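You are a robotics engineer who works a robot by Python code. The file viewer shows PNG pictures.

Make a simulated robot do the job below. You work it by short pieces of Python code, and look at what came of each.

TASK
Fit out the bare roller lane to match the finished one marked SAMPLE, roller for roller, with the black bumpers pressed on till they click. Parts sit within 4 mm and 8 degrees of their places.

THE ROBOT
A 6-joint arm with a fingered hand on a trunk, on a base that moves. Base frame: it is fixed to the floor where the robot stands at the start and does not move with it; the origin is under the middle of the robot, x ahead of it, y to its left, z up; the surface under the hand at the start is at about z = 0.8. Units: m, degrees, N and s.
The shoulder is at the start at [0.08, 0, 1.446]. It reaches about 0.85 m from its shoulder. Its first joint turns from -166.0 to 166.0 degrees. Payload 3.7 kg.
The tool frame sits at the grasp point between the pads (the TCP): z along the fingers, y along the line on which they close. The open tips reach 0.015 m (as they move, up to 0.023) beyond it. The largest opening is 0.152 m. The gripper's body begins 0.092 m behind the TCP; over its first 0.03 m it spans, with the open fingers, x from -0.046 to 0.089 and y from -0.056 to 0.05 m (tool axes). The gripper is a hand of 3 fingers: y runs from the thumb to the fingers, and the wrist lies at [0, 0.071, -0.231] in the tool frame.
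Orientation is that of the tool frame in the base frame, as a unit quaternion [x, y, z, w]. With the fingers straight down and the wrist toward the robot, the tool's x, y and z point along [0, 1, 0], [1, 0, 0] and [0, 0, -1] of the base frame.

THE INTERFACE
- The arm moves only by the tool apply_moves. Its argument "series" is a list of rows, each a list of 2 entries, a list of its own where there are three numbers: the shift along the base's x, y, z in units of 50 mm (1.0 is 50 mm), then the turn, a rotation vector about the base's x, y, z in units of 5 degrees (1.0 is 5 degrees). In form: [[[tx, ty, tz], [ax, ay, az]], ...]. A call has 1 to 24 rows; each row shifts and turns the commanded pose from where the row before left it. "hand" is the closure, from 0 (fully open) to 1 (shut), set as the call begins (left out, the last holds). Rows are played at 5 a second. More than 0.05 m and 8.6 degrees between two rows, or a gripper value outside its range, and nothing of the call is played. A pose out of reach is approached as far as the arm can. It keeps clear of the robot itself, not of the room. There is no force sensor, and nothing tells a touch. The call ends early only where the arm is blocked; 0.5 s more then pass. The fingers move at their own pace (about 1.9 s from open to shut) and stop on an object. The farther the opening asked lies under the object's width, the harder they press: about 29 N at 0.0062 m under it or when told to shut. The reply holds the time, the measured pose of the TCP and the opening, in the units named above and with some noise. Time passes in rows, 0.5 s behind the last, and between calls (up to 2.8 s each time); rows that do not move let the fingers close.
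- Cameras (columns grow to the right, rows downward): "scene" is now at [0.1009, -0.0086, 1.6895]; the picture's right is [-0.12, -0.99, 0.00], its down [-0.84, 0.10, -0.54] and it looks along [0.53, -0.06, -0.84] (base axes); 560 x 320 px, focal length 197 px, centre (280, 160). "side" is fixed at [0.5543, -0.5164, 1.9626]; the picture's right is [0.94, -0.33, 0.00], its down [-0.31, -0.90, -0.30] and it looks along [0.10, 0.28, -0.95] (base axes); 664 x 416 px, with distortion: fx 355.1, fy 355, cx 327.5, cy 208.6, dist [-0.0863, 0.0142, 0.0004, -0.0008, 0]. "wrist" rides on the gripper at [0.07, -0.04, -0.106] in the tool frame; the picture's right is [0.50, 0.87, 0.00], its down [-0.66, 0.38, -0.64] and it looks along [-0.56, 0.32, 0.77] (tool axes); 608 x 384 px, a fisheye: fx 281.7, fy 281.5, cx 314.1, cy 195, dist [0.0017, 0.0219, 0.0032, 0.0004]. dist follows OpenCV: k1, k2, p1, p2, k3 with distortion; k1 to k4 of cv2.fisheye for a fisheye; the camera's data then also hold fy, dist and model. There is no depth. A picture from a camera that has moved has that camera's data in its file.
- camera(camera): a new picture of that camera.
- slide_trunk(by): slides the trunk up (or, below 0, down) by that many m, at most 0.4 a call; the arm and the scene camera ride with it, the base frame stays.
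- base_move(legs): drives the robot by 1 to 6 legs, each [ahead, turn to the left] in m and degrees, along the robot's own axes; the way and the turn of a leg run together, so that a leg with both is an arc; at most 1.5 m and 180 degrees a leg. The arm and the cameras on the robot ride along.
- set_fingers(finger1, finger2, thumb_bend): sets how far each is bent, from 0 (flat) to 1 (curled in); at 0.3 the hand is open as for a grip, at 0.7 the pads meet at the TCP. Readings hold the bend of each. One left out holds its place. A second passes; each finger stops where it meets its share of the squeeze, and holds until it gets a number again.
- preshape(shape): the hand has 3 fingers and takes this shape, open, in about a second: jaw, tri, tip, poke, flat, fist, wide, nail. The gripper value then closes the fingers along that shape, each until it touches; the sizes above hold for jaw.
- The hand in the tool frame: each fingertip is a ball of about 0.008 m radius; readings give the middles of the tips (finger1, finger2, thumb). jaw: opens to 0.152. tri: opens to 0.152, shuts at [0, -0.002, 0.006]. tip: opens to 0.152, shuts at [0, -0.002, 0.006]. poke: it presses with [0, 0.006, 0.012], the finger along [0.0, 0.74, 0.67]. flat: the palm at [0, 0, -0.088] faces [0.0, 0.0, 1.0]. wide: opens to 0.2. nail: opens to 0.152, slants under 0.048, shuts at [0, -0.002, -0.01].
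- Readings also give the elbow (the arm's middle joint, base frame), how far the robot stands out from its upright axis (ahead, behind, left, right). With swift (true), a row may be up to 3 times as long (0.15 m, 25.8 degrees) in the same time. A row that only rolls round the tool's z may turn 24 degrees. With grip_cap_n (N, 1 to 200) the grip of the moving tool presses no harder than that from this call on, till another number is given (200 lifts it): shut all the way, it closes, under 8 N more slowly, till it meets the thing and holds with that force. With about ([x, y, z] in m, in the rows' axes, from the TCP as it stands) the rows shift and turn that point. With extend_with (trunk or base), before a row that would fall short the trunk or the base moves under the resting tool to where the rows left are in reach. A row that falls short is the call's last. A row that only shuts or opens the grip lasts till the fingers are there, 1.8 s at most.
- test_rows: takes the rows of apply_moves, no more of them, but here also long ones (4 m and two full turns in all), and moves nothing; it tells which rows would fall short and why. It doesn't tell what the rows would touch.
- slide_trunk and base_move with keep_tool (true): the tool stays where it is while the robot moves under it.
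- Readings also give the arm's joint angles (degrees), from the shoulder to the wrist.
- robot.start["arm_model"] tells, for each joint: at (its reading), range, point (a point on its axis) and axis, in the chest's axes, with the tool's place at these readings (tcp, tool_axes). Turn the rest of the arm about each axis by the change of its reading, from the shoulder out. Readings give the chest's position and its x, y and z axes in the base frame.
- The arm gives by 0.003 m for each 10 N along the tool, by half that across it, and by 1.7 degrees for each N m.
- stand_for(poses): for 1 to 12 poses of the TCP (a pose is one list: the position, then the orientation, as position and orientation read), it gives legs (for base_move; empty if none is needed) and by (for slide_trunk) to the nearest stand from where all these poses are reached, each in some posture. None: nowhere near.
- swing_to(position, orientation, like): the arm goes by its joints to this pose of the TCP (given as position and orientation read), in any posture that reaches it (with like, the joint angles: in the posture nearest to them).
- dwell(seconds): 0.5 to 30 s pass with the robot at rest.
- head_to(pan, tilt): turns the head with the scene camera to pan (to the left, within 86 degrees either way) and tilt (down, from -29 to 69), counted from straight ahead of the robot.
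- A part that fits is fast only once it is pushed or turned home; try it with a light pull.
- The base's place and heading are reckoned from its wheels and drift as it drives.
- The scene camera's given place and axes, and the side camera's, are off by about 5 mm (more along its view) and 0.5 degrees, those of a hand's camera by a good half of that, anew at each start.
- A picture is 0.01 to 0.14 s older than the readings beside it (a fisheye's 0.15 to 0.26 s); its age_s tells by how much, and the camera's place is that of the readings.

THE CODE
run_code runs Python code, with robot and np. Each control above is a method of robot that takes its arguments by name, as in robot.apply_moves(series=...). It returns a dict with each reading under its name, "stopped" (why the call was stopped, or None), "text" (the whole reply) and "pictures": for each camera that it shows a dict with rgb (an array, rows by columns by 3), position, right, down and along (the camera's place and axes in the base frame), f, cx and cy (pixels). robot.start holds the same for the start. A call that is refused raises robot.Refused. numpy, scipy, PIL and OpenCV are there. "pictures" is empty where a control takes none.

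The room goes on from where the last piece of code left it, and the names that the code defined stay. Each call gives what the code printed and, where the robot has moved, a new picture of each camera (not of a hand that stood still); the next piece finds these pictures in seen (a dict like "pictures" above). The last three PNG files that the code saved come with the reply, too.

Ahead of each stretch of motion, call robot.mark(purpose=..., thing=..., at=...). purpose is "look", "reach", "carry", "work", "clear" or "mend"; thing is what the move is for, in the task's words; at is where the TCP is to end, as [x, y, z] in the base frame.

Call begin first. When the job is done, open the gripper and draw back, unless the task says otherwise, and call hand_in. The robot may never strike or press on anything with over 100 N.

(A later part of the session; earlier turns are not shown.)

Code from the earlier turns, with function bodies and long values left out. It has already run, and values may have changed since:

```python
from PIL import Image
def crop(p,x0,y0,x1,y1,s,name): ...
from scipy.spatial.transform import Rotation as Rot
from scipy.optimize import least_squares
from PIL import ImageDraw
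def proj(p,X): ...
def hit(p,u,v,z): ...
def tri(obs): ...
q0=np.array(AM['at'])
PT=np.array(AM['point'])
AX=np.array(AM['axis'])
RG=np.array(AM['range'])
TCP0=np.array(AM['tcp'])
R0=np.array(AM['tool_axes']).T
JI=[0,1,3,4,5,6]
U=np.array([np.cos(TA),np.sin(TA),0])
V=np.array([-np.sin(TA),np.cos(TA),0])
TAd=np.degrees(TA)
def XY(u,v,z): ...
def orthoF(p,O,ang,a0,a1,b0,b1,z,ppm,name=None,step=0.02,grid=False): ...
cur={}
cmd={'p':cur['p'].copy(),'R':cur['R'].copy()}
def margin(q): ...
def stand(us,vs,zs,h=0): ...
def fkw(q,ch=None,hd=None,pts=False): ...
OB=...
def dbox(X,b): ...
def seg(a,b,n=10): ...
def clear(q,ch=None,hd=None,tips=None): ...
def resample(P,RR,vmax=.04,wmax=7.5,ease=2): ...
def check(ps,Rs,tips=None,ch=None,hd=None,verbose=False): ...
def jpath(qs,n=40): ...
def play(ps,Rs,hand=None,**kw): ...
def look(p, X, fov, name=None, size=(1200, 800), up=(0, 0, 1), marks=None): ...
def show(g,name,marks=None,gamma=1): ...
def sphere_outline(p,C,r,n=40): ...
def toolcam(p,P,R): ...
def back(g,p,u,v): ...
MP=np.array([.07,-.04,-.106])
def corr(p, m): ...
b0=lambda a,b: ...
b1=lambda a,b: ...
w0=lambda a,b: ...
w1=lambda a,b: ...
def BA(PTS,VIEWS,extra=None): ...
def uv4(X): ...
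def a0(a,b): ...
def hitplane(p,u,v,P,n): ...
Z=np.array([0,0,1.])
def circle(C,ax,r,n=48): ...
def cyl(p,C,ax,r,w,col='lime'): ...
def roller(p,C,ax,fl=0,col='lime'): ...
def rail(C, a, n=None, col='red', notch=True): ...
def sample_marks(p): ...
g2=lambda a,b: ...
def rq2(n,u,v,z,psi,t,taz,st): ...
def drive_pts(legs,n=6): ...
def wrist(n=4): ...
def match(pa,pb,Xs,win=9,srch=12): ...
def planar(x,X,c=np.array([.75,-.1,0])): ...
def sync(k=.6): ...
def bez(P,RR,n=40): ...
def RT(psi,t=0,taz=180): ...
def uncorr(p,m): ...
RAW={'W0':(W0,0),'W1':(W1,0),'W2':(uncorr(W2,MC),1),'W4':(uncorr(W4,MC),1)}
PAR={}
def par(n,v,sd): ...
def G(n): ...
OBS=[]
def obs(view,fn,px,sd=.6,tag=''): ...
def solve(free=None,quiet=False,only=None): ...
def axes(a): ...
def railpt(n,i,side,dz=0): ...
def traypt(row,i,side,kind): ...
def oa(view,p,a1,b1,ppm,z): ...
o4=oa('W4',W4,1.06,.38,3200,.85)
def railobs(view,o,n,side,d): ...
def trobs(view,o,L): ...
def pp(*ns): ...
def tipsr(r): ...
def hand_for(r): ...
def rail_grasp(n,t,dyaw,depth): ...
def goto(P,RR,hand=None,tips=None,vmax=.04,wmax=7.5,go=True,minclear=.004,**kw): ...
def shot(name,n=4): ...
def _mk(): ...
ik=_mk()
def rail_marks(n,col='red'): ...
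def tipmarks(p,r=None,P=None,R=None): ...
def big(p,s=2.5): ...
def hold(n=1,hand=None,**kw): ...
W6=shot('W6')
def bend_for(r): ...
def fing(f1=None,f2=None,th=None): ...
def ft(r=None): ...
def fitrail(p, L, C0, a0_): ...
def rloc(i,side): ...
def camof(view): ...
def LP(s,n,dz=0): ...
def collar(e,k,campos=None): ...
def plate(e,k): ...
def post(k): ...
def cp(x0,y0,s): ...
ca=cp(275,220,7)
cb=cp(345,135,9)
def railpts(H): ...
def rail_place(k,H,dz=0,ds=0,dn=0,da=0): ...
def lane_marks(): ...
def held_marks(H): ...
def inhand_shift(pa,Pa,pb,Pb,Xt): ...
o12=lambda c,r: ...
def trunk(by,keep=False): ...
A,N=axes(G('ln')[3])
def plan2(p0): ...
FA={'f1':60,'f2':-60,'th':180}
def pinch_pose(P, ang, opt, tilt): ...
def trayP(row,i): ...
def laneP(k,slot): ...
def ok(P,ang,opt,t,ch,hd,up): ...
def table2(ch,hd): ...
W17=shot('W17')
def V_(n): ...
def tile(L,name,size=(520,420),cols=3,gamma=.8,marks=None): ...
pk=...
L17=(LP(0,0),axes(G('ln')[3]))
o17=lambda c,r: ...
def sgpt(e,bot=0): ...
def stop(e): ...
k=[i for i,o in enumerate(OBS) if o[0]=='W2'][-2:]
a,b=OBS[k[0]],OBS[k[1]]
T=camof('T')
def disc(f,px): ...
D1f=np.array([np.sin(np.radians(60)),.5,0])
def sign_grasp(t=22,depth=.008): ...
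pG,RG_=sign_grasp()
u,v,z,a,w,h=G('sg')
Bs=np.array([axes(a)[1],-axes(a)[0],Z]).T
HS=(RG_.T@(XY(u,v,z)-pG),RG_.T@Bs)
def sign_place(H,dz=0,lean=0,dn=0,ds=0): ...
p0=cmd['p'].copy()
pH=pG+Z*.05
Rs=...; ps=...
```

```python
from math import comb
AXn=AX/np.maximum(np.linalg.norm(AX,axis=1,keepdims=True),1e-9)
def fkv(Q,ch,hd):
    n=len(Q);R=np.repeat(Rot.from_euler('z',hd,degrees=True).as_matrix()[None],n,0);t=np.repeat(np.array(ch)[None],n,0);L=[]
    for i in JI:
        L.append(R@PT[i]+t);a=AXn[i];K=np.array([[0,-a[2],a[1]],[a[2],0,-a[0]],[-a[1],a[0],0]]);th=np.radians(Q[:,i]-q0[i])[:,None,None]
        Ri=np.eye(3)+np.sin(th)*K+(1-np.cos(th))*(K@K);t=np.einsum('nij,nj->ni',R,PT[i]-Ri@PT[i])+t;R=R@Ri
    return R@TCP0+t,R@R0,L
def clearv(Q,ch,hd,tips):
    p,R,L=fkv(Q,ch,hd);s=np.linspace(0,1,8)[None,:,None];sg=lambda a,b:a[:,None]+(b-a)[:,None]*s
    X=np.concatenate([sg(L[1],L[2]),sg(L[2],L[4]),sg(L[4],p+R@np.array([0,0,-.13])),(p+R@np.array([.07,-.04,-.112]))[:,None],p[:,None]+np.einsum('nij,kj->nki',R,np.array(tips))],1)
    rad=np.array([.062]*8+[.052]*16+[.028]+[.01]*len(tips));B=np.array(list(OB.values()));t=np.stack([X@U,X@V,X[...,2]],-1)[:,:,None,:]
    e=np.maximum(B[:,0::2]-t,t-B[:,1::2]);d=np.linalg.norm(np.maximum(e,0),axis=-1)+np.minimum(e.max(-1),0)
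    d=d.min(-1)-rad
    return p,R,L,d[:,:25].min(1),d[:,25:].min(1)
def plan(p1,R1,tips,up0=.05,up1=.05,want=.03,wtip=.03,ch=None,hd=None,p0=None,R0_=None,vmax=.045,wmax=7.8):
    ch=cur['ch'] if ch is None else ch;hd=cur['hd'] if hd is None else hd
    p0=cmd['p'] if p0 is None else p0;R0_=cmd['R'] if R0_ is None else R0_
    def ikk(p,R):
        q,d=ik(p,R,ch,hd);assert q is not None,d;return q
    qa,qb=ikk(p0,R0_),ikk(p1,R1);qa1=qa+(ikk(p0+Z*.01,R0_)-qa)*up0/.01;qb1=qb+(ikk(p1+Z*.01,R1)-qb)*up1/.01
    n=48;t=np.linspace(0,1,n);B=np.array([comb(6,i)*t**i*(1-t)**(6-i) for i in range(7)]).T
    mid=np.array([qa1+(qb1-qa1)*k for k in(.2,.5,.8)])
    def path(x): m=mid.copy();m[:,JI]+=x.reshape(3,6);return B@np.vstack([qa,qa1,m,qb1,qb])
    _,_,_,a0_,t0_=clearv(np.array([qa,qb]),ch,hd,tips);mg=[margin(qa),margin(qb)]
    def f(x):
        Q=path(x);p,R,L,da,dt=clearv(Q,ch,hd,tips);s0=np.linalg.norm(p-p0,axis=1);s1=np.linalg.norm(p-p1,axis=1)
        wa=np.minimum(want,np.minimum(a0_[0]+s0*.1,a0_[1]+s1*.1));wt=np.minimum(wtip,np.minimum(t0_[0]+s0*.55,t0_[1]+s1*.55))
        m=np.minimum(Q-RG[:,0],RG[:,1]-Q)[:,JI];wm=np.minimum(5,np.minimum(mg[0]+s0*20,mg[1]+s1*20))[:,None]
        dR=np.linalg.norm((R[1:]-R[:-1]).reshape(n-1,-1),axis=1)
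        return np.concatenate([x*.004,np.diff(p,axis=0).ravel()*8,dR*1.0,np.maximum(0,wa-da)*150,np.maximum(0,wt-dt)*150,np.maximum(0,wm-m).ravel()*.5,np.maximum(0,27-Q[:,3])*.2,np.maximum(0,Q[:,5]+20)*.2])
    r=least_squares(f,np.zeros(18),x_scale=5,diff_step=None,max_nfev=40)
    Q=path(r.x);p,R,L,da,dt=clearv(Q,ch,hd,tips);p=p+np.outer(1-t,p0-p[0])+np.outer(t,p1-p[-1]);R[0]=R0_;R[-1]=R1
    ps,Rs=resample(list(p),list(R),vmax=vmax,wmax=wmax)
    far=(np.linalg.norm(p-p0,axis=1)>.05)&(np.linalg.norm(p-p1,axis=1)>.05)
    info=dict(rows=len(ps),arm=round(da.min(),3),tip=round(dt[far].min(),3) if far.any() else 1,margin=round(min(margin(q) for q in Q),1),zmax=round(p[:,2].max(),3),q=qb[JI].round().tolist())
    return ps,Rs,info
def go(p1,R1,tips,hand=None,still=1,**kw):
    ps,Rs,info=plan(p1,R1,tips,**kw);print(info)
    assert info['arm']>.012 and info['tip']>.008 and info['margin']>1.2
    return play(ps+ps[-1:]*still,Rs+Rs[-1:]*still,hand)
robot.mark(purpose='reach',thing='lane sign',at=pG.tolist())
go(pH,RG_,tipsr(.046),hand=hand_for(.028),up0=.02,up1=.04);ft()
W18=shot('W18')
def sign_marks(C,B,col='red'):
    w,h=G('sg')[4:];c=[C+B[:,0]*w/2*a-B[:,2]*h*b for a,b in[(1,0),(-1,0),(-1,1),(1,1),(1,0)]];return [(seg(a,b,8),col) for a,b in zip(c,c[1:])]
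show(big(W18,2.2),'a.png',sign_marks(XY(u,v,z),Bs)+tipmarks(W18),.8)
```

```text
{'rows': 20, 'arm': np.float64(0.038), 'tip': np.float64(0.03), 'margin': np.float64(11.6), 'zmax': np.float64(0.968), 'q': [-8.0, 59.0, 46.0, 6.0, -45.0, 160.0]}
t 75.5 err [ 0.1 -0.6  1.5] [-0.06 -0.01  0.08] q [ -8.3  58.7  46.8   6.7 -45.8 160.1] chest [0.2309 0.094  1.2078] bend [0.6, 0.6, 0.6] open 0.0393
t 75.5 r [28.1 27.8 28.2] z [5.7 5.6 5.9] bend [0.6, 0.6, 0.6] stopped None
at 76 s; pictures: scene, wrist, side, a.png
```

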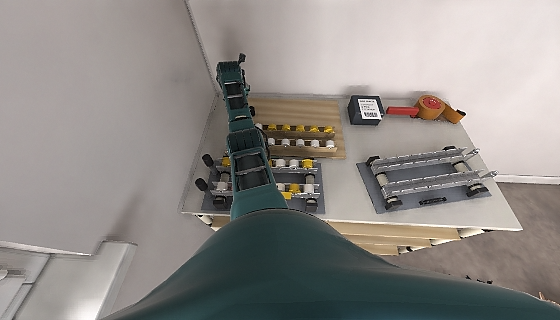

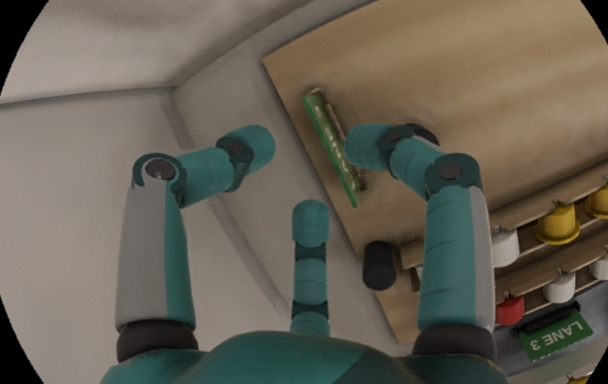

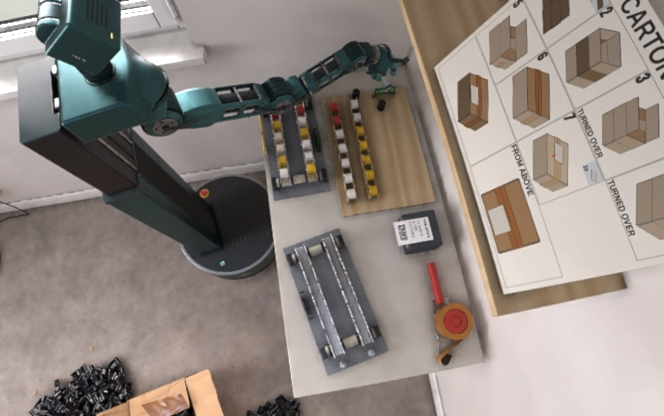

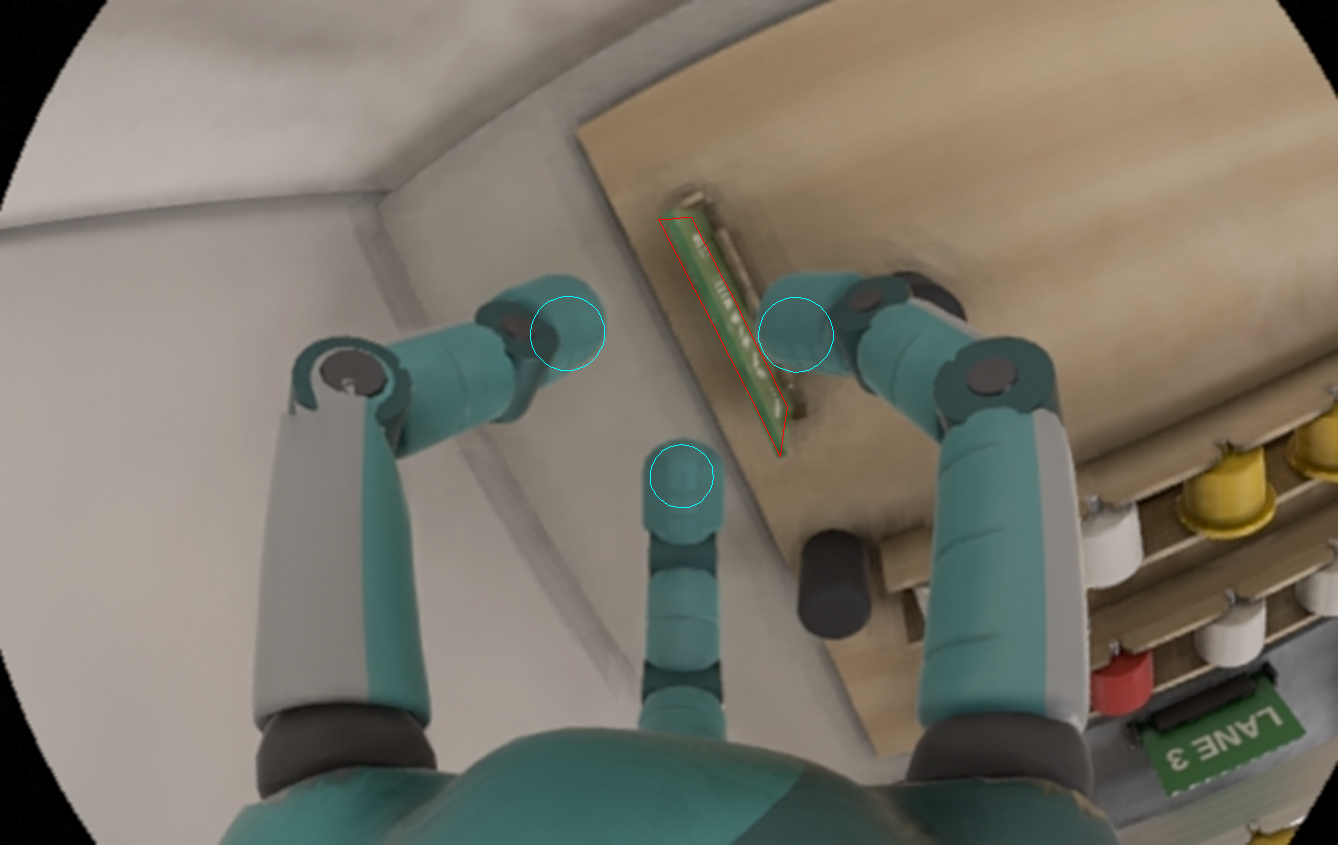

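```python
b1_=XY(.865,.345,.83);b2_=XY(.957,.285,.83)
pk=tile([('W18',XY(u,v,z-.01),.12,U),('W18',b1_,.07,U),('W1',b1_,.07,U),('W4',b1_,.07,Z),('W13',b2_,.07,Z),('W6',b1_,.07,Z)],'a.png',gamma=.6)
```

```text
at 76 s; pictures: a.png
```

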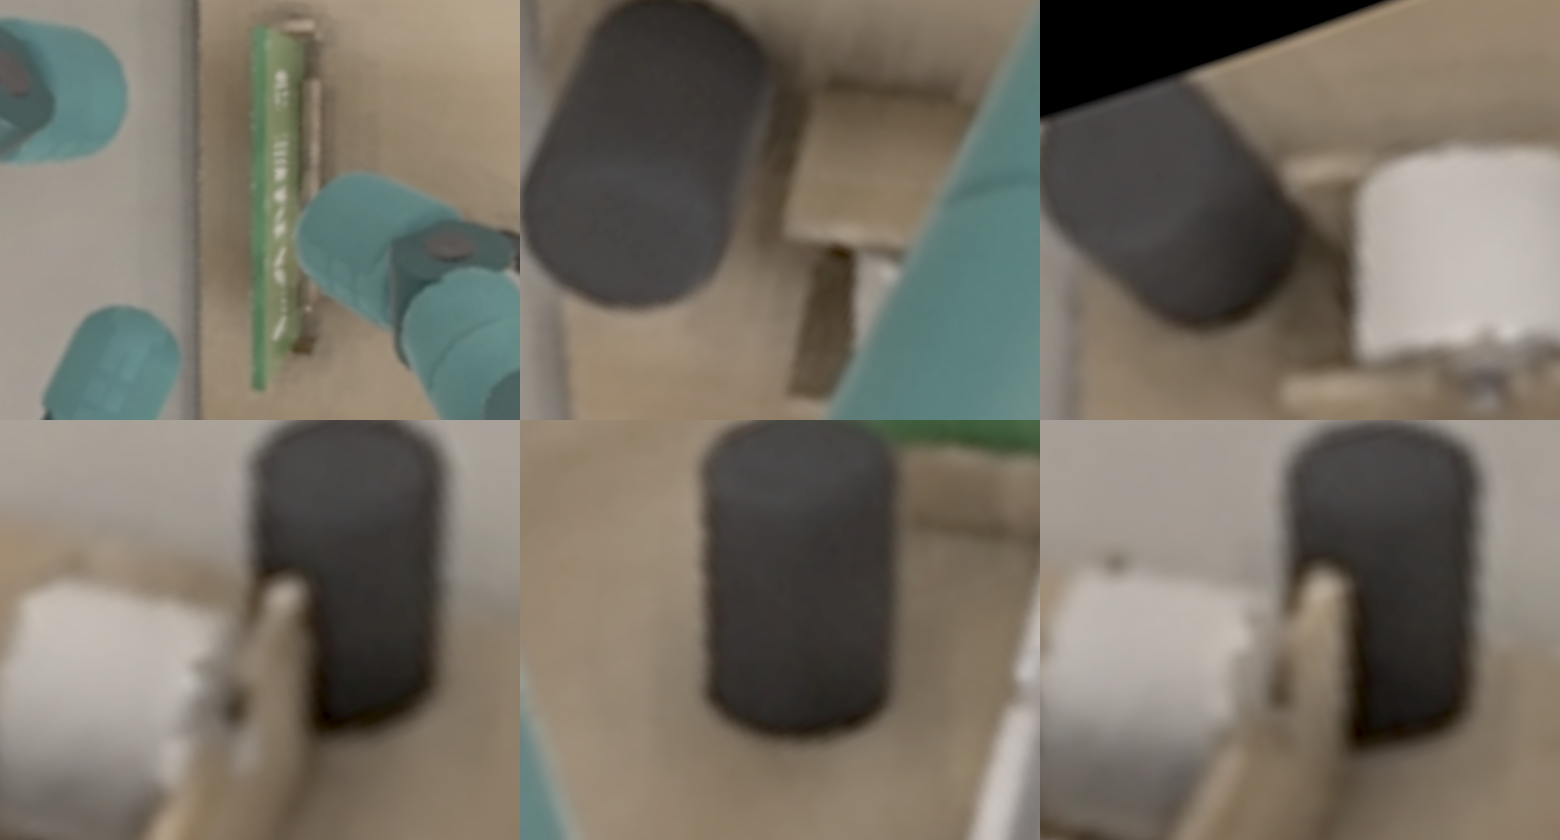

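```python
for e,p in[(1,(260,28)),(-1,(259,390))]: n,px=pk(*p);obs(n,lambda e=e:sgpt(e),px,.6)
par('bp',[.865,.355,.957,.285,.848,.04],[.03]*4+[.01,.01])
def bump(j,bot=0): b=G('bp');return XY(b[2*j],b[2*j+1],b[4]-bot*b[5])
for j,bt,p in[(0,0,(630,210)),(0,0,(348,470)),(0,0,(1382,472)),(0,1,(678,72)),(0,1,(1215,250)),(1,0,(798,468)),(1,1,(798,690))]:
    n,px=pk(*p);obs(n,lambda j=j,bt=bt:bump(j,bt),px,1.)
obs('W4',lambda:bump(1),o4(262,328),1.);obs('W4',lambda:bump(1,1),o4(368,326),1.)
SD=solve();pp('sg','bp','dvW18')
pG,RG_=sign_grasp(22,.009);u,v,z,a,w,h=G('sg')
# correct by this view's own pose error
off=V_('W18')['position']-corr(RAW['W18'][0],G('m'))['position'];print('view offset',off.round(4))
pG=pG-off*.5+(cmd['p']-cur['p'])*.5
goto([pG],[RG_],vmax=.018,minclear=0)
fing(.72,bend_for(.0115),bend_for(.0115));hold(2);ft()
W19=shot('W19')
robot.mark(purpose='carry',thing='lane sign',at=(cmd['p']+Z*.04).tolist())
p=cmd['p'].copy();play([p+Z*d for d in(.003,.009,.017,.026,.035,.04,.04)],[cmd['R']]*7);ft()
W20=shot('W20');P20=(cur['p'].copy(),cur['R'].copy())
Bs=np.array([np.cross(-axes(a)[0],Z),-axes(a)[0],Z]).T
pk=tile([('W19',XY(u,v,z-.02),.13,U),('W20',XY(u,v,z+.02),.13,U)],'a.png',size=(750,750),cols=2,gamma=.7)
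```

```text
cost 217.4 n 498 {'C2': 0.33, 'S': 0.25, 'T': 0.32, 'W0': 0.3, 'W1': 0.72, 'W10': 0.7, 'W12': 0.47, 'W13': 0.36, 'W17': 0.27, 'W18': 0.2, 'W2': 0.25, 'W4': 0.55, 'W5': 0.55, 'W6': 0.13, 'W9': 0.72}
m [ 2.13  1.22 -0.59] [-0.26  0.13 -0.06] sd [0.54 0.82 0.96] [0.11 0.09 0.1 ]
sg [ 0.9793  0.3546  0.8581 -0.002   0.0793  0.0493] sd [0.9 1.  1.4 7.4 0.7 1.2]
bp [0.8713 0.3635 0.9562 0.3021 0.8442 0.0374] sd [1.2 1.2 1.1 2.  1.5 1.3]
dvW18 [-0.0002  0.0004 -0.0001  0.0012  0.0004 -0.0002] sd [0.6 0.6 0.7 2.4 2.5 2.6]
view offset [-0.0002  0.0003  0.0002]
rows 5 margin 10.7 dmax 0.595 jump 3 {'upper': (0.036, 'ssign'), 'fore': (0.046, 'ssign'), 'wrist': (0.06, 'tray'), 'cam': (0.061, 'wall')} end q [ -8.  58.  37.   5. -35. 161.]
t 77.0 err [-0.7  0.3  1.6] [0.11 0.01 0.3 ] q [ -8.4  57.9  37.5   5.8 -35.7 160.9] chest [0.231  0.0939 1.2078] bend [0.6, 0.6, 0.6] open 0.0393
t 78.3 r [ 8.4 14.3 12.7] z [5.8 6.8 7.4] bend [0.7, 0.67, 0.69] stopped None
t 78.8 err [-0.9 -0.   1.3] [0.11 0.01 0.3 ] q [ -8.4  57.8  37.6   5.9 -35.7 160.8] chest [0.2309 0.0939 1.2078] bend [0.7, 0.68, 0.68] open 0.0031
t 78.8 r [ 8.4 12.6 12.9] z [5.8 6.2 6.2] bend [0.7, 0.68, 0.68] stopped None
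t 80.4 err [-0.6 -0.2 -0.5] [0.11 0.01 0.3 ] q [ -8.4  58.3  45.3   5.  -43.8 162. ] chest [0.2309 0.0939 1.2078] bend [0.7, 0.68, 0.68] open 0.003
t 80.4 r [ 8.4 12.  12.9] z [5.8 6.  6.2] bend [0.7, 0.68, 0.68] stopped None
at 80 s; pictures: scene, wrist, side, a.png
```

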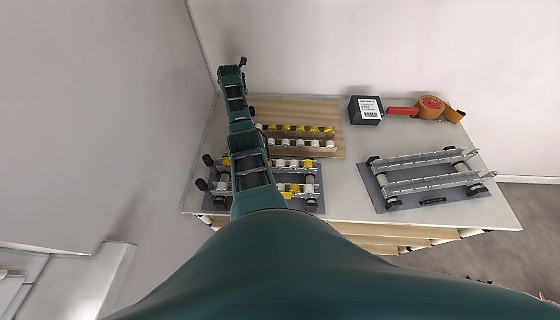

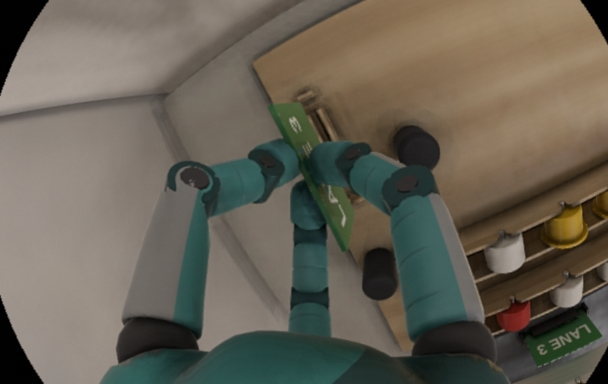

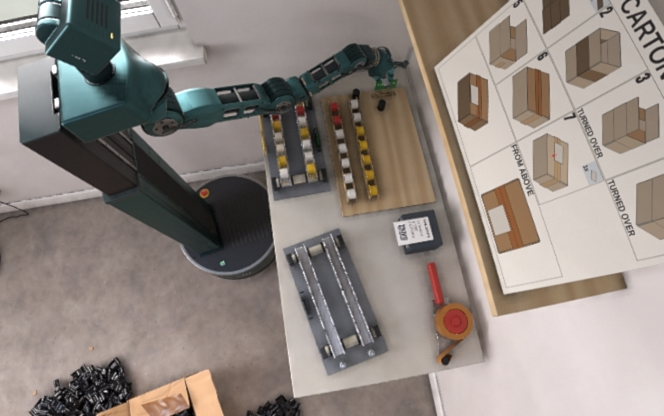

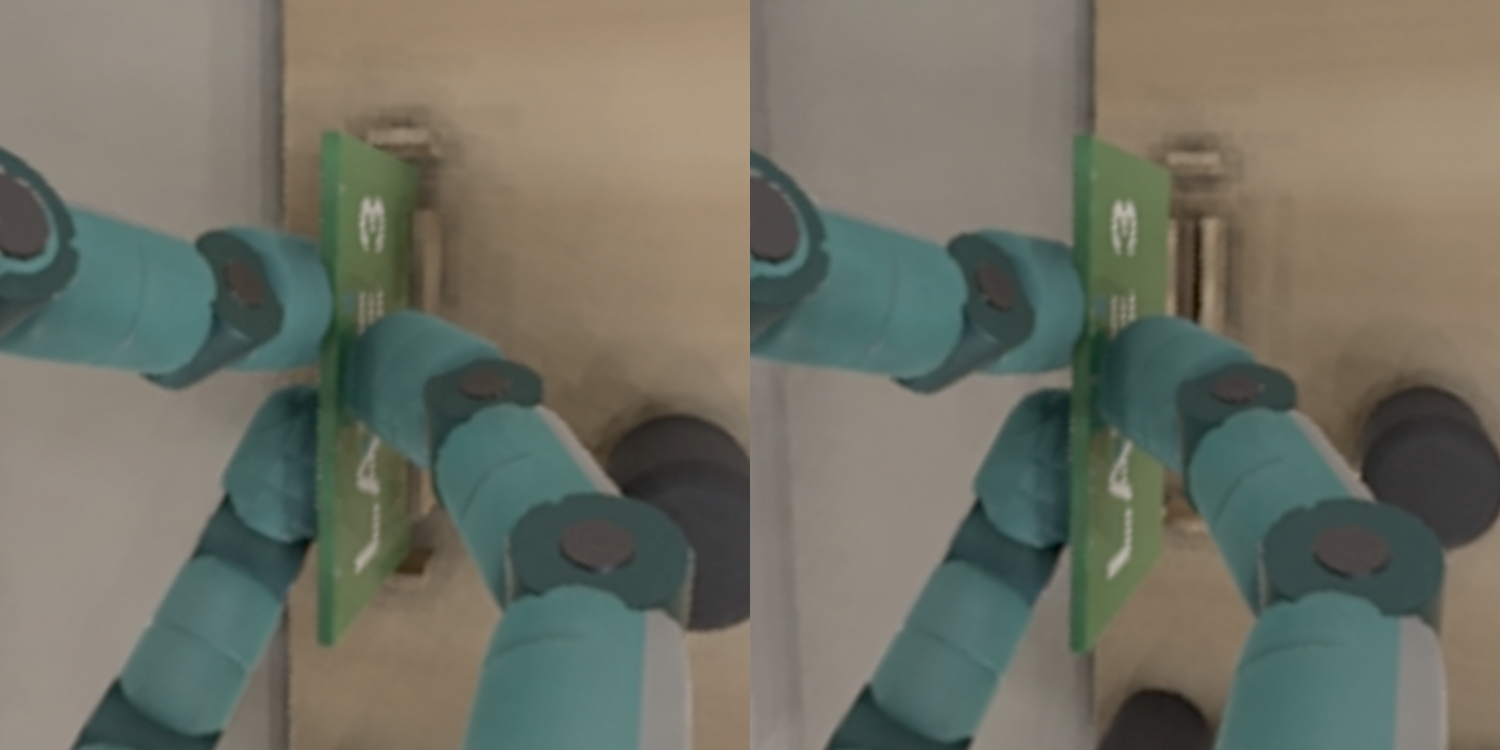

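```python
w,h=G('sg')[4:];C0=XY(u,v,z+.04)
Lc=[([w/2,.0015,0],(1091,136)),([-w/2,.0015,0],(1088,652)),([w/2,.0015,-h],(1171,171)),([-w/2,.0015,-h],(1163,540))]
print(Bs.round(2))
X=np.array([l[0] for l in Lc]);X[:,0]*=np.sign(Bs[:,0]@U);px=np.array([pk(*l[1])[1] for l in Lc]);c20=V_('W20')
r=least_squares(lambda x:np.concatenate([(proj(c20,C0+x[:3]+X@(Rot.from_rotvec(x[3:]).as_matrix()@Bs).T)-px).ravel()/.6,x[:3]/.002]),np.zeros(6),x_scale=1e-3)
print((r.x[:3]*1e3).round(1),np.degrees(r.x[3:]).round(1),r.fun.round(1))
HS=(P20[1].T@(C0+r.x[:3]-P20[0]),P20[1].T@Rot.from_rotvec(r.x[3:]).as_matrix()@Bs);print(HS[0].round(4))
def fingerline(f,r):
    b=np.radians(FA[f]);d=np.array([np.sin(b),np.cos(b),0])
    if f=='th': k=[np.interp(r,[.008,.043,.054,.084],x) for x in([.0235,.049,.057,.079],[-.0153,-.019,-.019,-.019],[.0445,.0647,.068,.068],[-.0425,-.048,-.049,-.049])]
    else: k=[np.interp(r,[.008,.043,.084],x) for x in([.0226,.056,.078],[-.0147,-.0153,-.02],[.038,.062,.068],[-.0415,-.047,-.05])]
    a,b_,c=d*r+Z*.006,d*k[0]+Z*k[1],d*k[2]+Z*k[3];return np.vstack([seg(a,b_,6),seg(b_,c,8)]),np.concatenate([np.linspace(.008,.0105,6),np.full(8,.0105)])
def gap_rail(p,R):
    A,N=axes(G('ln')[3]);o=[]
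    for f in('th','f2'):
        X,rad=fingerline(f,.0125);W_=p+X@R.T-LP(0,0);n=W_@N;z=W_[:,2]
        o.append(np.min(np.hypot(np.maximum(0,-.0616-n),np.maximum(0,z-.048))-rad))
    return np.round(np.array(o)*1e3,1)
for ln in(0,4,7,10): print(ln,[gap_rail(*sign_place(HS,dz,ln)) for dz in(.002,.006,.01)])
```

```text
[[-0.99 -0.17  0.  ]
 [ 0.17 -0.99  0.  ]
 [ 0.   -0.    1.  ]]
[-1.7  2.  -1. ] [-0.6 -0.4 -0.8] [ 0.7  0.9 -0.6 -1.4 -1.4 -2.2  1.2  2.6 -0.9  1.  -0.5]
[ 0.0025 -0.0011 -0.0033]
0 [array([-1.4, -4.9]), array([-0.2, -4.9]), array([ 1.1, -3.8])]
4 [array([4.1, 0.1]), array([5. , 0.3]), array([6. , 1.2])]
7 [array([8.3, 4. ]), array([8.9, 4.2]), array([9.7, 4.9])]
10 [array([12.4,  7.9]), array([12.8,  8.1]), array([13.3,  8.6])]
at 80 s; pictures: none, as the robot has not moved
```

```python
pF,RF=sign_place(HS,.006,5);pH=pF+Z*.022
spts=[HS[0]+HS[1]@np.array([a,0,-.044]) for a in(-.035,0,.035)]
OB['lane']=(.585,.79,-.57,-.15,.79,.885)
sync();robot.mark(purpose='carry',thing='lane sign',at=pF.tolist())
def lane_boxes():
    for k in list(OB):
        if k.startswith('lane'): del OB[k]
    for j,s in enumerate(np.linspace(-.17,.17,9)):
        a,b=uv4(LP(s,-.062)),uv4(LP(s,.062));OB['lane%d'%j]=(a[0],b[0],a[1]-.02,b[1]+.02,.79,LTOP)
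LTOP=.884;lane_boxes()
ps,Rs,info=plan(pH+Z*.05,RF,spts,up0=.07,up1=.07,wtip=.04);print(info)
assert info['arm']>.015 and info['tip']>.015 and info['margin']>1.5
P_=[cmd['p']]+ps+[pH+Z*.025,pH];R_=[cmd['R']]+Rs+[RF,RF]
ps,Rs=resample(P_,R_,vmax=.042);check(ps,Rs)
play(ps+ps[-1:],Rs+Rs[-1:]);ft()
W21=shot('W21');P21=(cur['p'].copy(),cur['R'].copy())
def hs_marks(): return sign_marks(cur['p']+cur['R']@HS[0],cur['R']@HS[1])+[stop(1),stop(-1),(seg(stop(1)+Z*.004,stop(-1)+Z*.004),'lime')]
gS=look(W21,LP(0,-.088,-.005),.125,None,(1400,700),up=N);im=show(gS,None,None,.7);im2=show(gS,None,hs_marks(),.7)
Image.fromarray(np.vstack([np.array(im),np.array(im2)[200:650]])).save('a.png')
```

```text
{'rows': 24, 'arm': np.float64(0.03), 'tip': np.float64(0.024), 'margin': np.float64(5.2), 'zmax': np.float64(1.013), 'q': [73.0, 35.0, 102.0, 9.0, -76.0, 167.0]}
rows 26 margin 5.6 dmax 0.582 jump 9 {'upper': (0.03, 'ssign'), 'fore': (0.038, 'shelf'), 'wrist': (0.038, 'shelf'), 'cam': (0.056, 'wall')} end q [ 73.  30.  98.  10. -67. 165.]
t 86.9 err [1.6 0.  0.4] [-0.06 -0.06 -0.03] q [ 72.6  29.7  98.9   9.4 -67.4 165.2] chest [0.231  0.0938 1.2078] bend [0.7, 0.68, 0.68] open 0.0031
t 86.9 r [ 8.4 12.  11.8] z [5.8 6.  6.2] bend [0.7, 0.68, 0.68] stopped None
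at 87 s; pictures: scene, wrist, side, a.png
```

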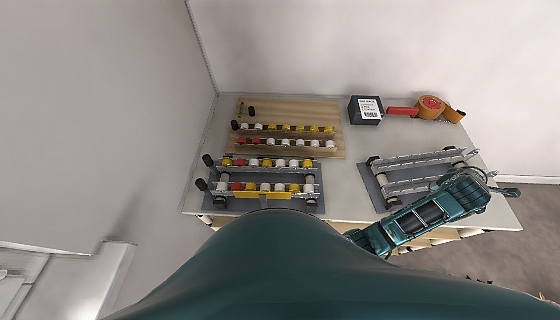

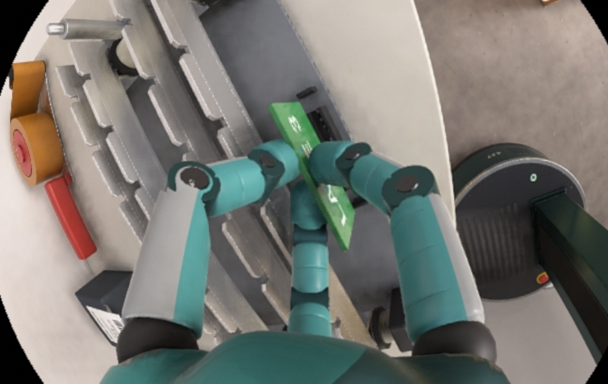

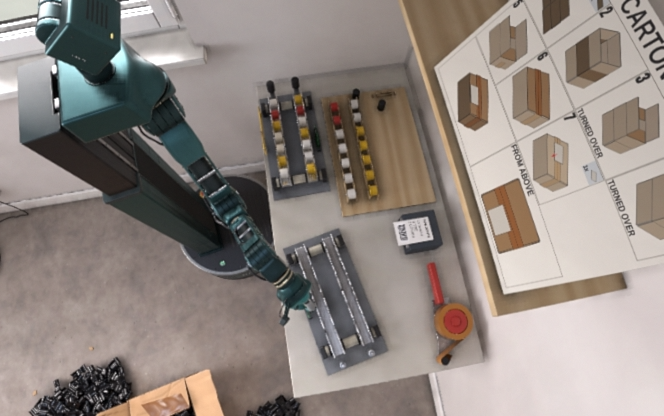

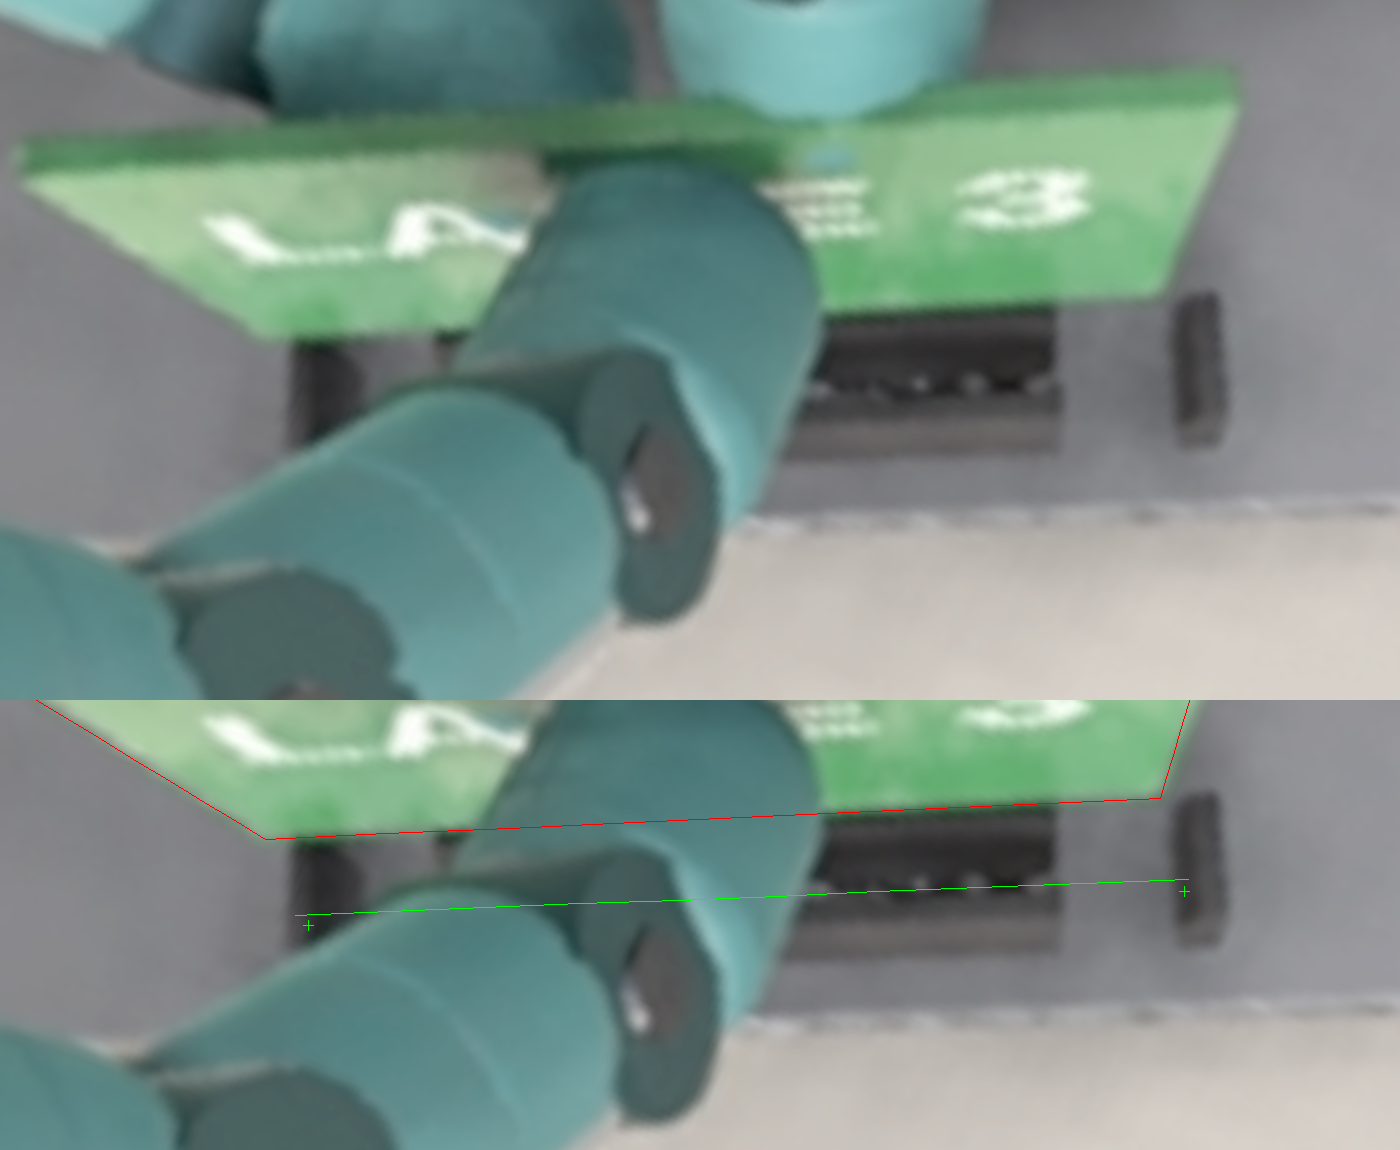

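```python
obs('W21',lambda:stop(-1),back(gS,W21,1198,370),.4)
obs('W21',lambda:stop(1),back(gS,W21,326,412),(1.5))
SD=solve();pp('hd','dvW21','dvW12','ln','ld')
c21=V_('W21');A,N=axes(G('ln')[3])
def inl(X): d=X-LP(0,0);return np.round([d@A,d@N,X[2]],4)
print('cam',inl(W21['position']))
for z_ in(.812,.816,.82): print(z_,'stop top centre',inl(hit(W21,*back(gS,W21,1200,356),z_)),'front foot',inl(hit(W21,*back(gS,W21,1200,447),z_-.012)))
print('stop centre',inl(stop(-1)))
C=P21[0]+P21[1]@HS[0];B=P21[1]@HS[1]
for e in(1,-1): print('bottom corner',inl(C+B@np.array([e*w/2,0,-h])))
for z_ in(.83,.833,.836): print(z_,[inl(hit(W21,*back(gS,W21,*p),z_)) for p in[(258,340),(1164,296)]])
```

```text
cost 220.5 n 502 {'C2': 0.4, 'S': 0.26, 'T': 0.38, 'W0': 0.3, 'W1': 0.73, 'W10': 0.66, 'W12': 0.46, 'W13': 0.36, 'W17': 0.27, 'W18': 0.21, 'W2': 0.25, 'W21': 0.17, 'W4': 0.55, 'W5': 0.55, 'W6': 0.13, 'W9': 0.66}
m [ 2.28  1.11 -1.22] [-0.25  0.13 -0.05] sd [0.53 0.77 0.89] [0.1  0.09 0.1 ]
hd [-0.0007 -0.0878  0.0431 -0.0227] sd [0.6 0.6 0.4 1.4]
dvW21 [ 0.0003  0.0001 -0.      0.0004 -0.0008 -0.0004] sd [0.5 0.5 0.5 1.9 2.  2.1]
dvW12 [ 0.0004 -0.0002 -0.0003 -0.0009  0.0004  0.0006] sd [0.4 0.4 0.4 1.6 1.4 1.5]
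ln [ 0.6565 -0.3465  0.8347  0.1959] sd [0.7 0.8 1.1 2.2]
ld [0.1507 0.0456 0.0214 0.0992 0.1991 0.2223 0.0347 0.1995 0.0447] sd [0.5 0.3 0.3 0.6 0.9 1.2 1.2 1.1 2.1]
cam [-0.0247 -0.1425  0.9982]
0.812 stop top centre [-0.0443 -0.0857  0.812 ] front foot [-0.0449 -0.0915  0.8   ]
0.816 stop top centre [-0.0439 -0.0869  0.816 ] front foot [-0.0445 -0.0925  0.804 ]
0.82 stop top centre [-0.0435 -0.0882  0.82  ] front foot [-0.0441 -0.0935  0.808 ]
stop centre [-0.0438 -0.0878  0.8121]
bottom corner [ 0.04   -0.0867  0.833 ]
bottom corner [-0.0392 -0.0869  0.8331]
0.83 [array([ 0.0419, -0.0858,  0.83  ]), array([-0.0398, -0.0857,  0.83  ])]
0.833 [array([ 0.0407, -0.0868,  0.833 ]), array([-0.0395, -0.0867,  0.833 ])]
0.836 [array([ 0.0395, -0.0878,  0.836 ]), array([-0.0393, -0.0877,  0.836 ])]
at 87 s; pictures: none, as the robot has not moved
```

```python
p1=cmd['p']-N*.0012-A*.001
play([p1-Z*d for d in(.002,.008,.014,.018,.022,.025,.025)],[cmd['R']]*7);ft()
W22=shot('W22')
gS=look(W22,LP(0,-.088,-.01),.125,None,(1400,700),up=N);show(gS,'a.png',hs_marks(),.7)
```

```text
t 88.5 err [ 0.2 -0.3  1.9] [-0.06 -0.06 -0.03] q [ 72.9  27.9  96.4  10.1 -63.1 164.2] chest [0.2308 0.0937 1.2078] bend [0.7, 0.68, 0.68] open 0.0031
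t 88.5 r [ 8.4 12.  11.8] z [5.8 6.  6.2] bend [0.7, 0.68, 0.68] stopped None
at 89 s; pictures: scene, wrist, side, a.png
```

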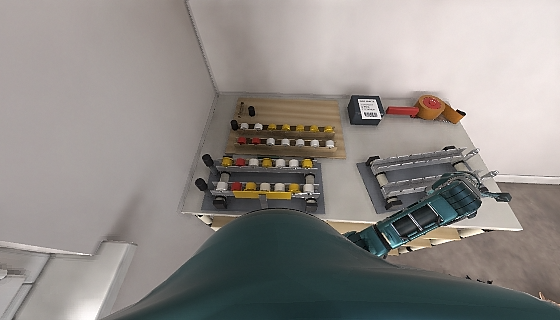

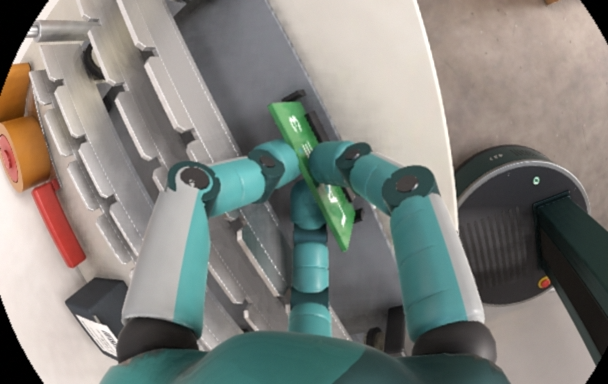

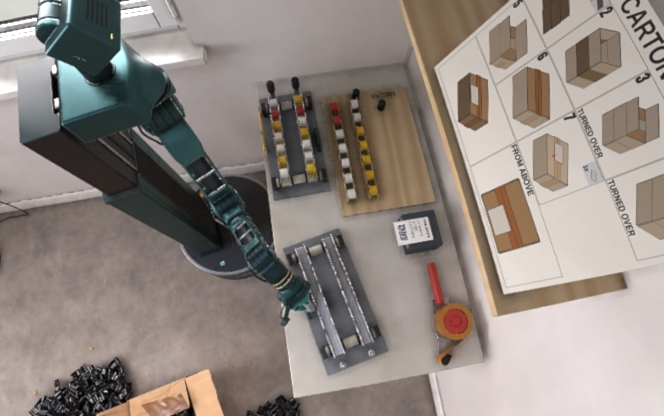

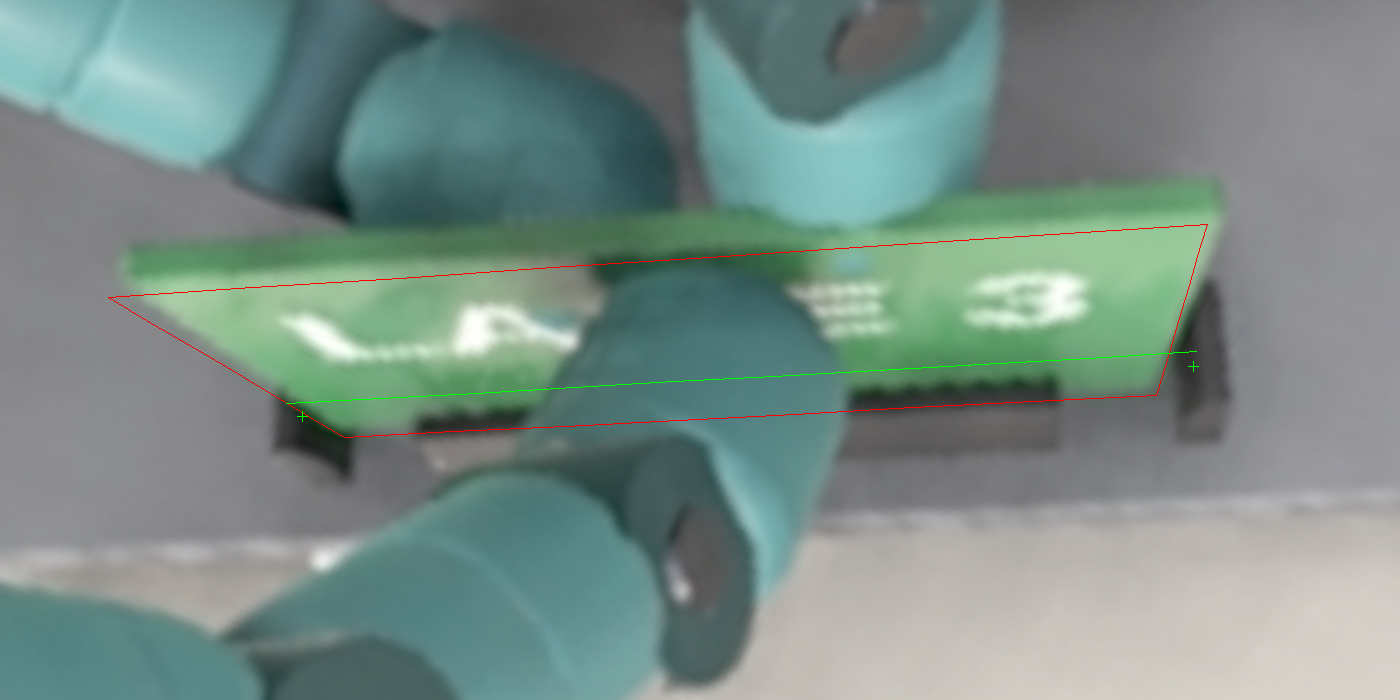

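```python
p1=cmd['p'].copy();play([p1-Z*.002,p1-Z*.0035],[cmd['R']]*2)
robot.mark(purpose='clear',thing='lane sign',at=(cmd['p']+Z*.17).tolist())
fing(bend_for(.029),bend_for(.0145),bend_for(.0145))
W23=shot('W23')
p1=cmd['p'].copy();play([p1+Z*.004,p1+Z*.012-N*.001,p1+Z*.022-N*.003],[cmd['R']]*3)
trunk(1.36-cur['ch'][2])
W24=shot('W24')
def lsign(): 
    B=np.array([np.cross(-N,Z),-N,Z]).T;return sign_marks(LP(G('hd')[0],G('hd')[1])*[1,1,0]+Z*.854,B)
tile([('W23',LP(0,-.088,-.005),.125,N),('W24',LP(0,-.088,-.005),.125,N)],'a.png',size=(750,450),cols=2,marks=lsign());
```

```text
t 89.4 err [ 1.  -0.5  1.8] [-0.17 -0.07  0.08] q [ 72.9  27.7  96.   10.2 -62.5 164. ] chest [0.231  0.094  1.2078] bend [0.7, 0.67, 0.68] open 0.0039
t 91.4 r [31.2 21.1 16.7] z [5.  6.1 6.8] bend [0.58, 0.64, 0.66] stopped None
t 93.1 err [ 0.3 -1.5  1.6] [-0.06 -0.04  0.08] q [ 73.4  29.4  98.2  10.3 -66.5 164.3] chest [0.2309 0.0937 1.2078] bend [0.58, 0.66, 0.66] open 0.0272
t 95.5 [ 0.5642 -0.3643  1.0239] [0.2333 0.0934 1.3602] [ 73.3  29.3  98.1  10.3 -66.3 164.4]
at 96 s; pictures: scene, wrist, side, a.png
```

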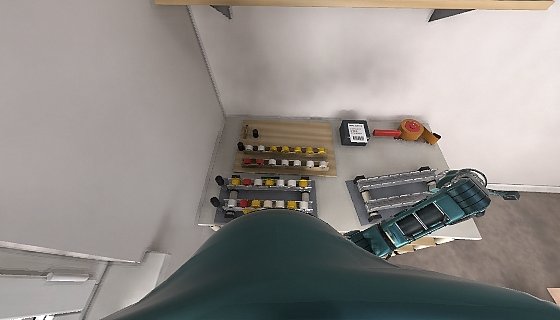

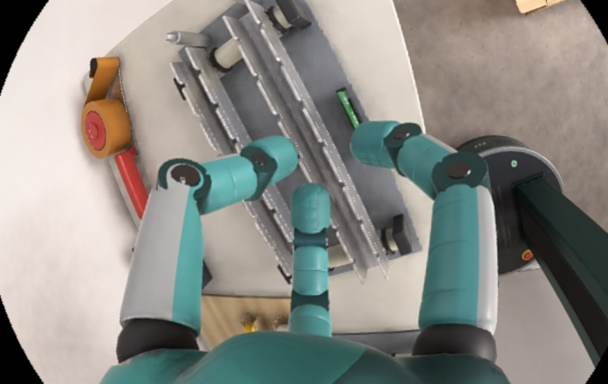

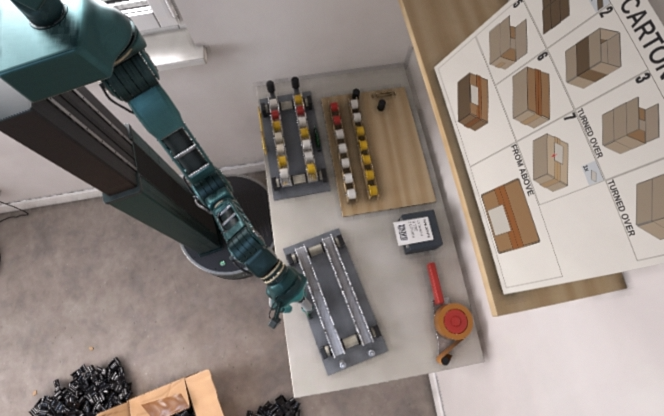

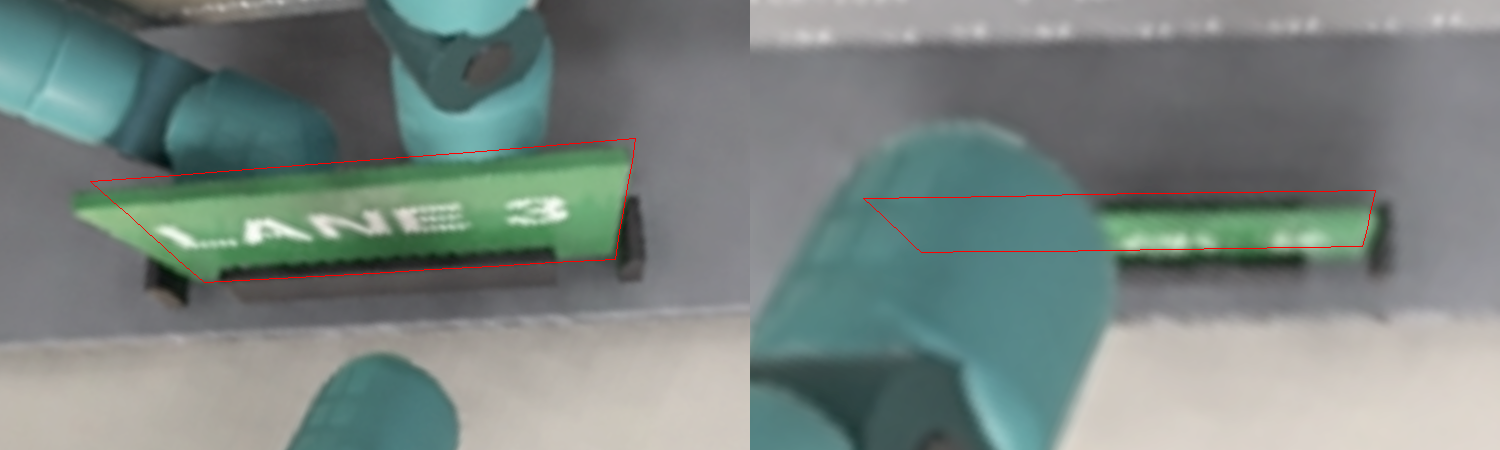

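```python
pk=tile([('W23',LP(0,-.088,-.005),.125,N),('W24',LP(0,-.088,-.005),.125,N)],'a.png',size=(750,450),cols=2,marks=lsign())
o=[pk(630,157),pk(1374,214)];X,e=tri([(V_(n),*p) for n,p in o]);print('sign top right',inl(X),e)
a,b=pk(76,203),pk(630,157)
for z_ in(.852,.855,.858): p,q=hit(V_('W23'),*a[1],z_),hit(V_('W23'),*b[1],z_);print(z_,inl(p),inl(q),np.linalg.norm(p-q).round(4))
im=orthoF(V_('W24'),LP(0,0)[:2],TAd+np.degrees(G('ln')[3]),-.075,.075,-.22,.19,.8825,3700,None,0.02);d=ImageDraw.Draw(im)
for n in('qN','qF'):
    for i in range(-4,5):
        for s in(1,-1): t=inl(railpt(n,i,s));x,y=(.19-t[0])*3700,(.075-t[1])*3700;d.ellipse([x-3,y-3,x+3,y+3],outline='red')
im.save('b.png');L24=(LP(0,0),axes(G('ln')[3]))
import os;os.remove('a.png')
```

```text
sign top right [-0.0394 -0.092   0.8572] [array([-0.3, -1. ]), array([0.1, 0.4])]
0.852 [ 0.042  -0.0902  0.852 ] [-0.0396 -0.0895  0.852 ] 0.0816
0.855 [ 0.0403 -0.0916  0.855 ] [-0.0392 -0.0909  0.855 ] 0.0796
0.858 [ 0.0386 -0.0929  0.858 ] [-0.0389 -0.0923  0.858 ] 0.0775
at 96 s; pictures: b.png
```

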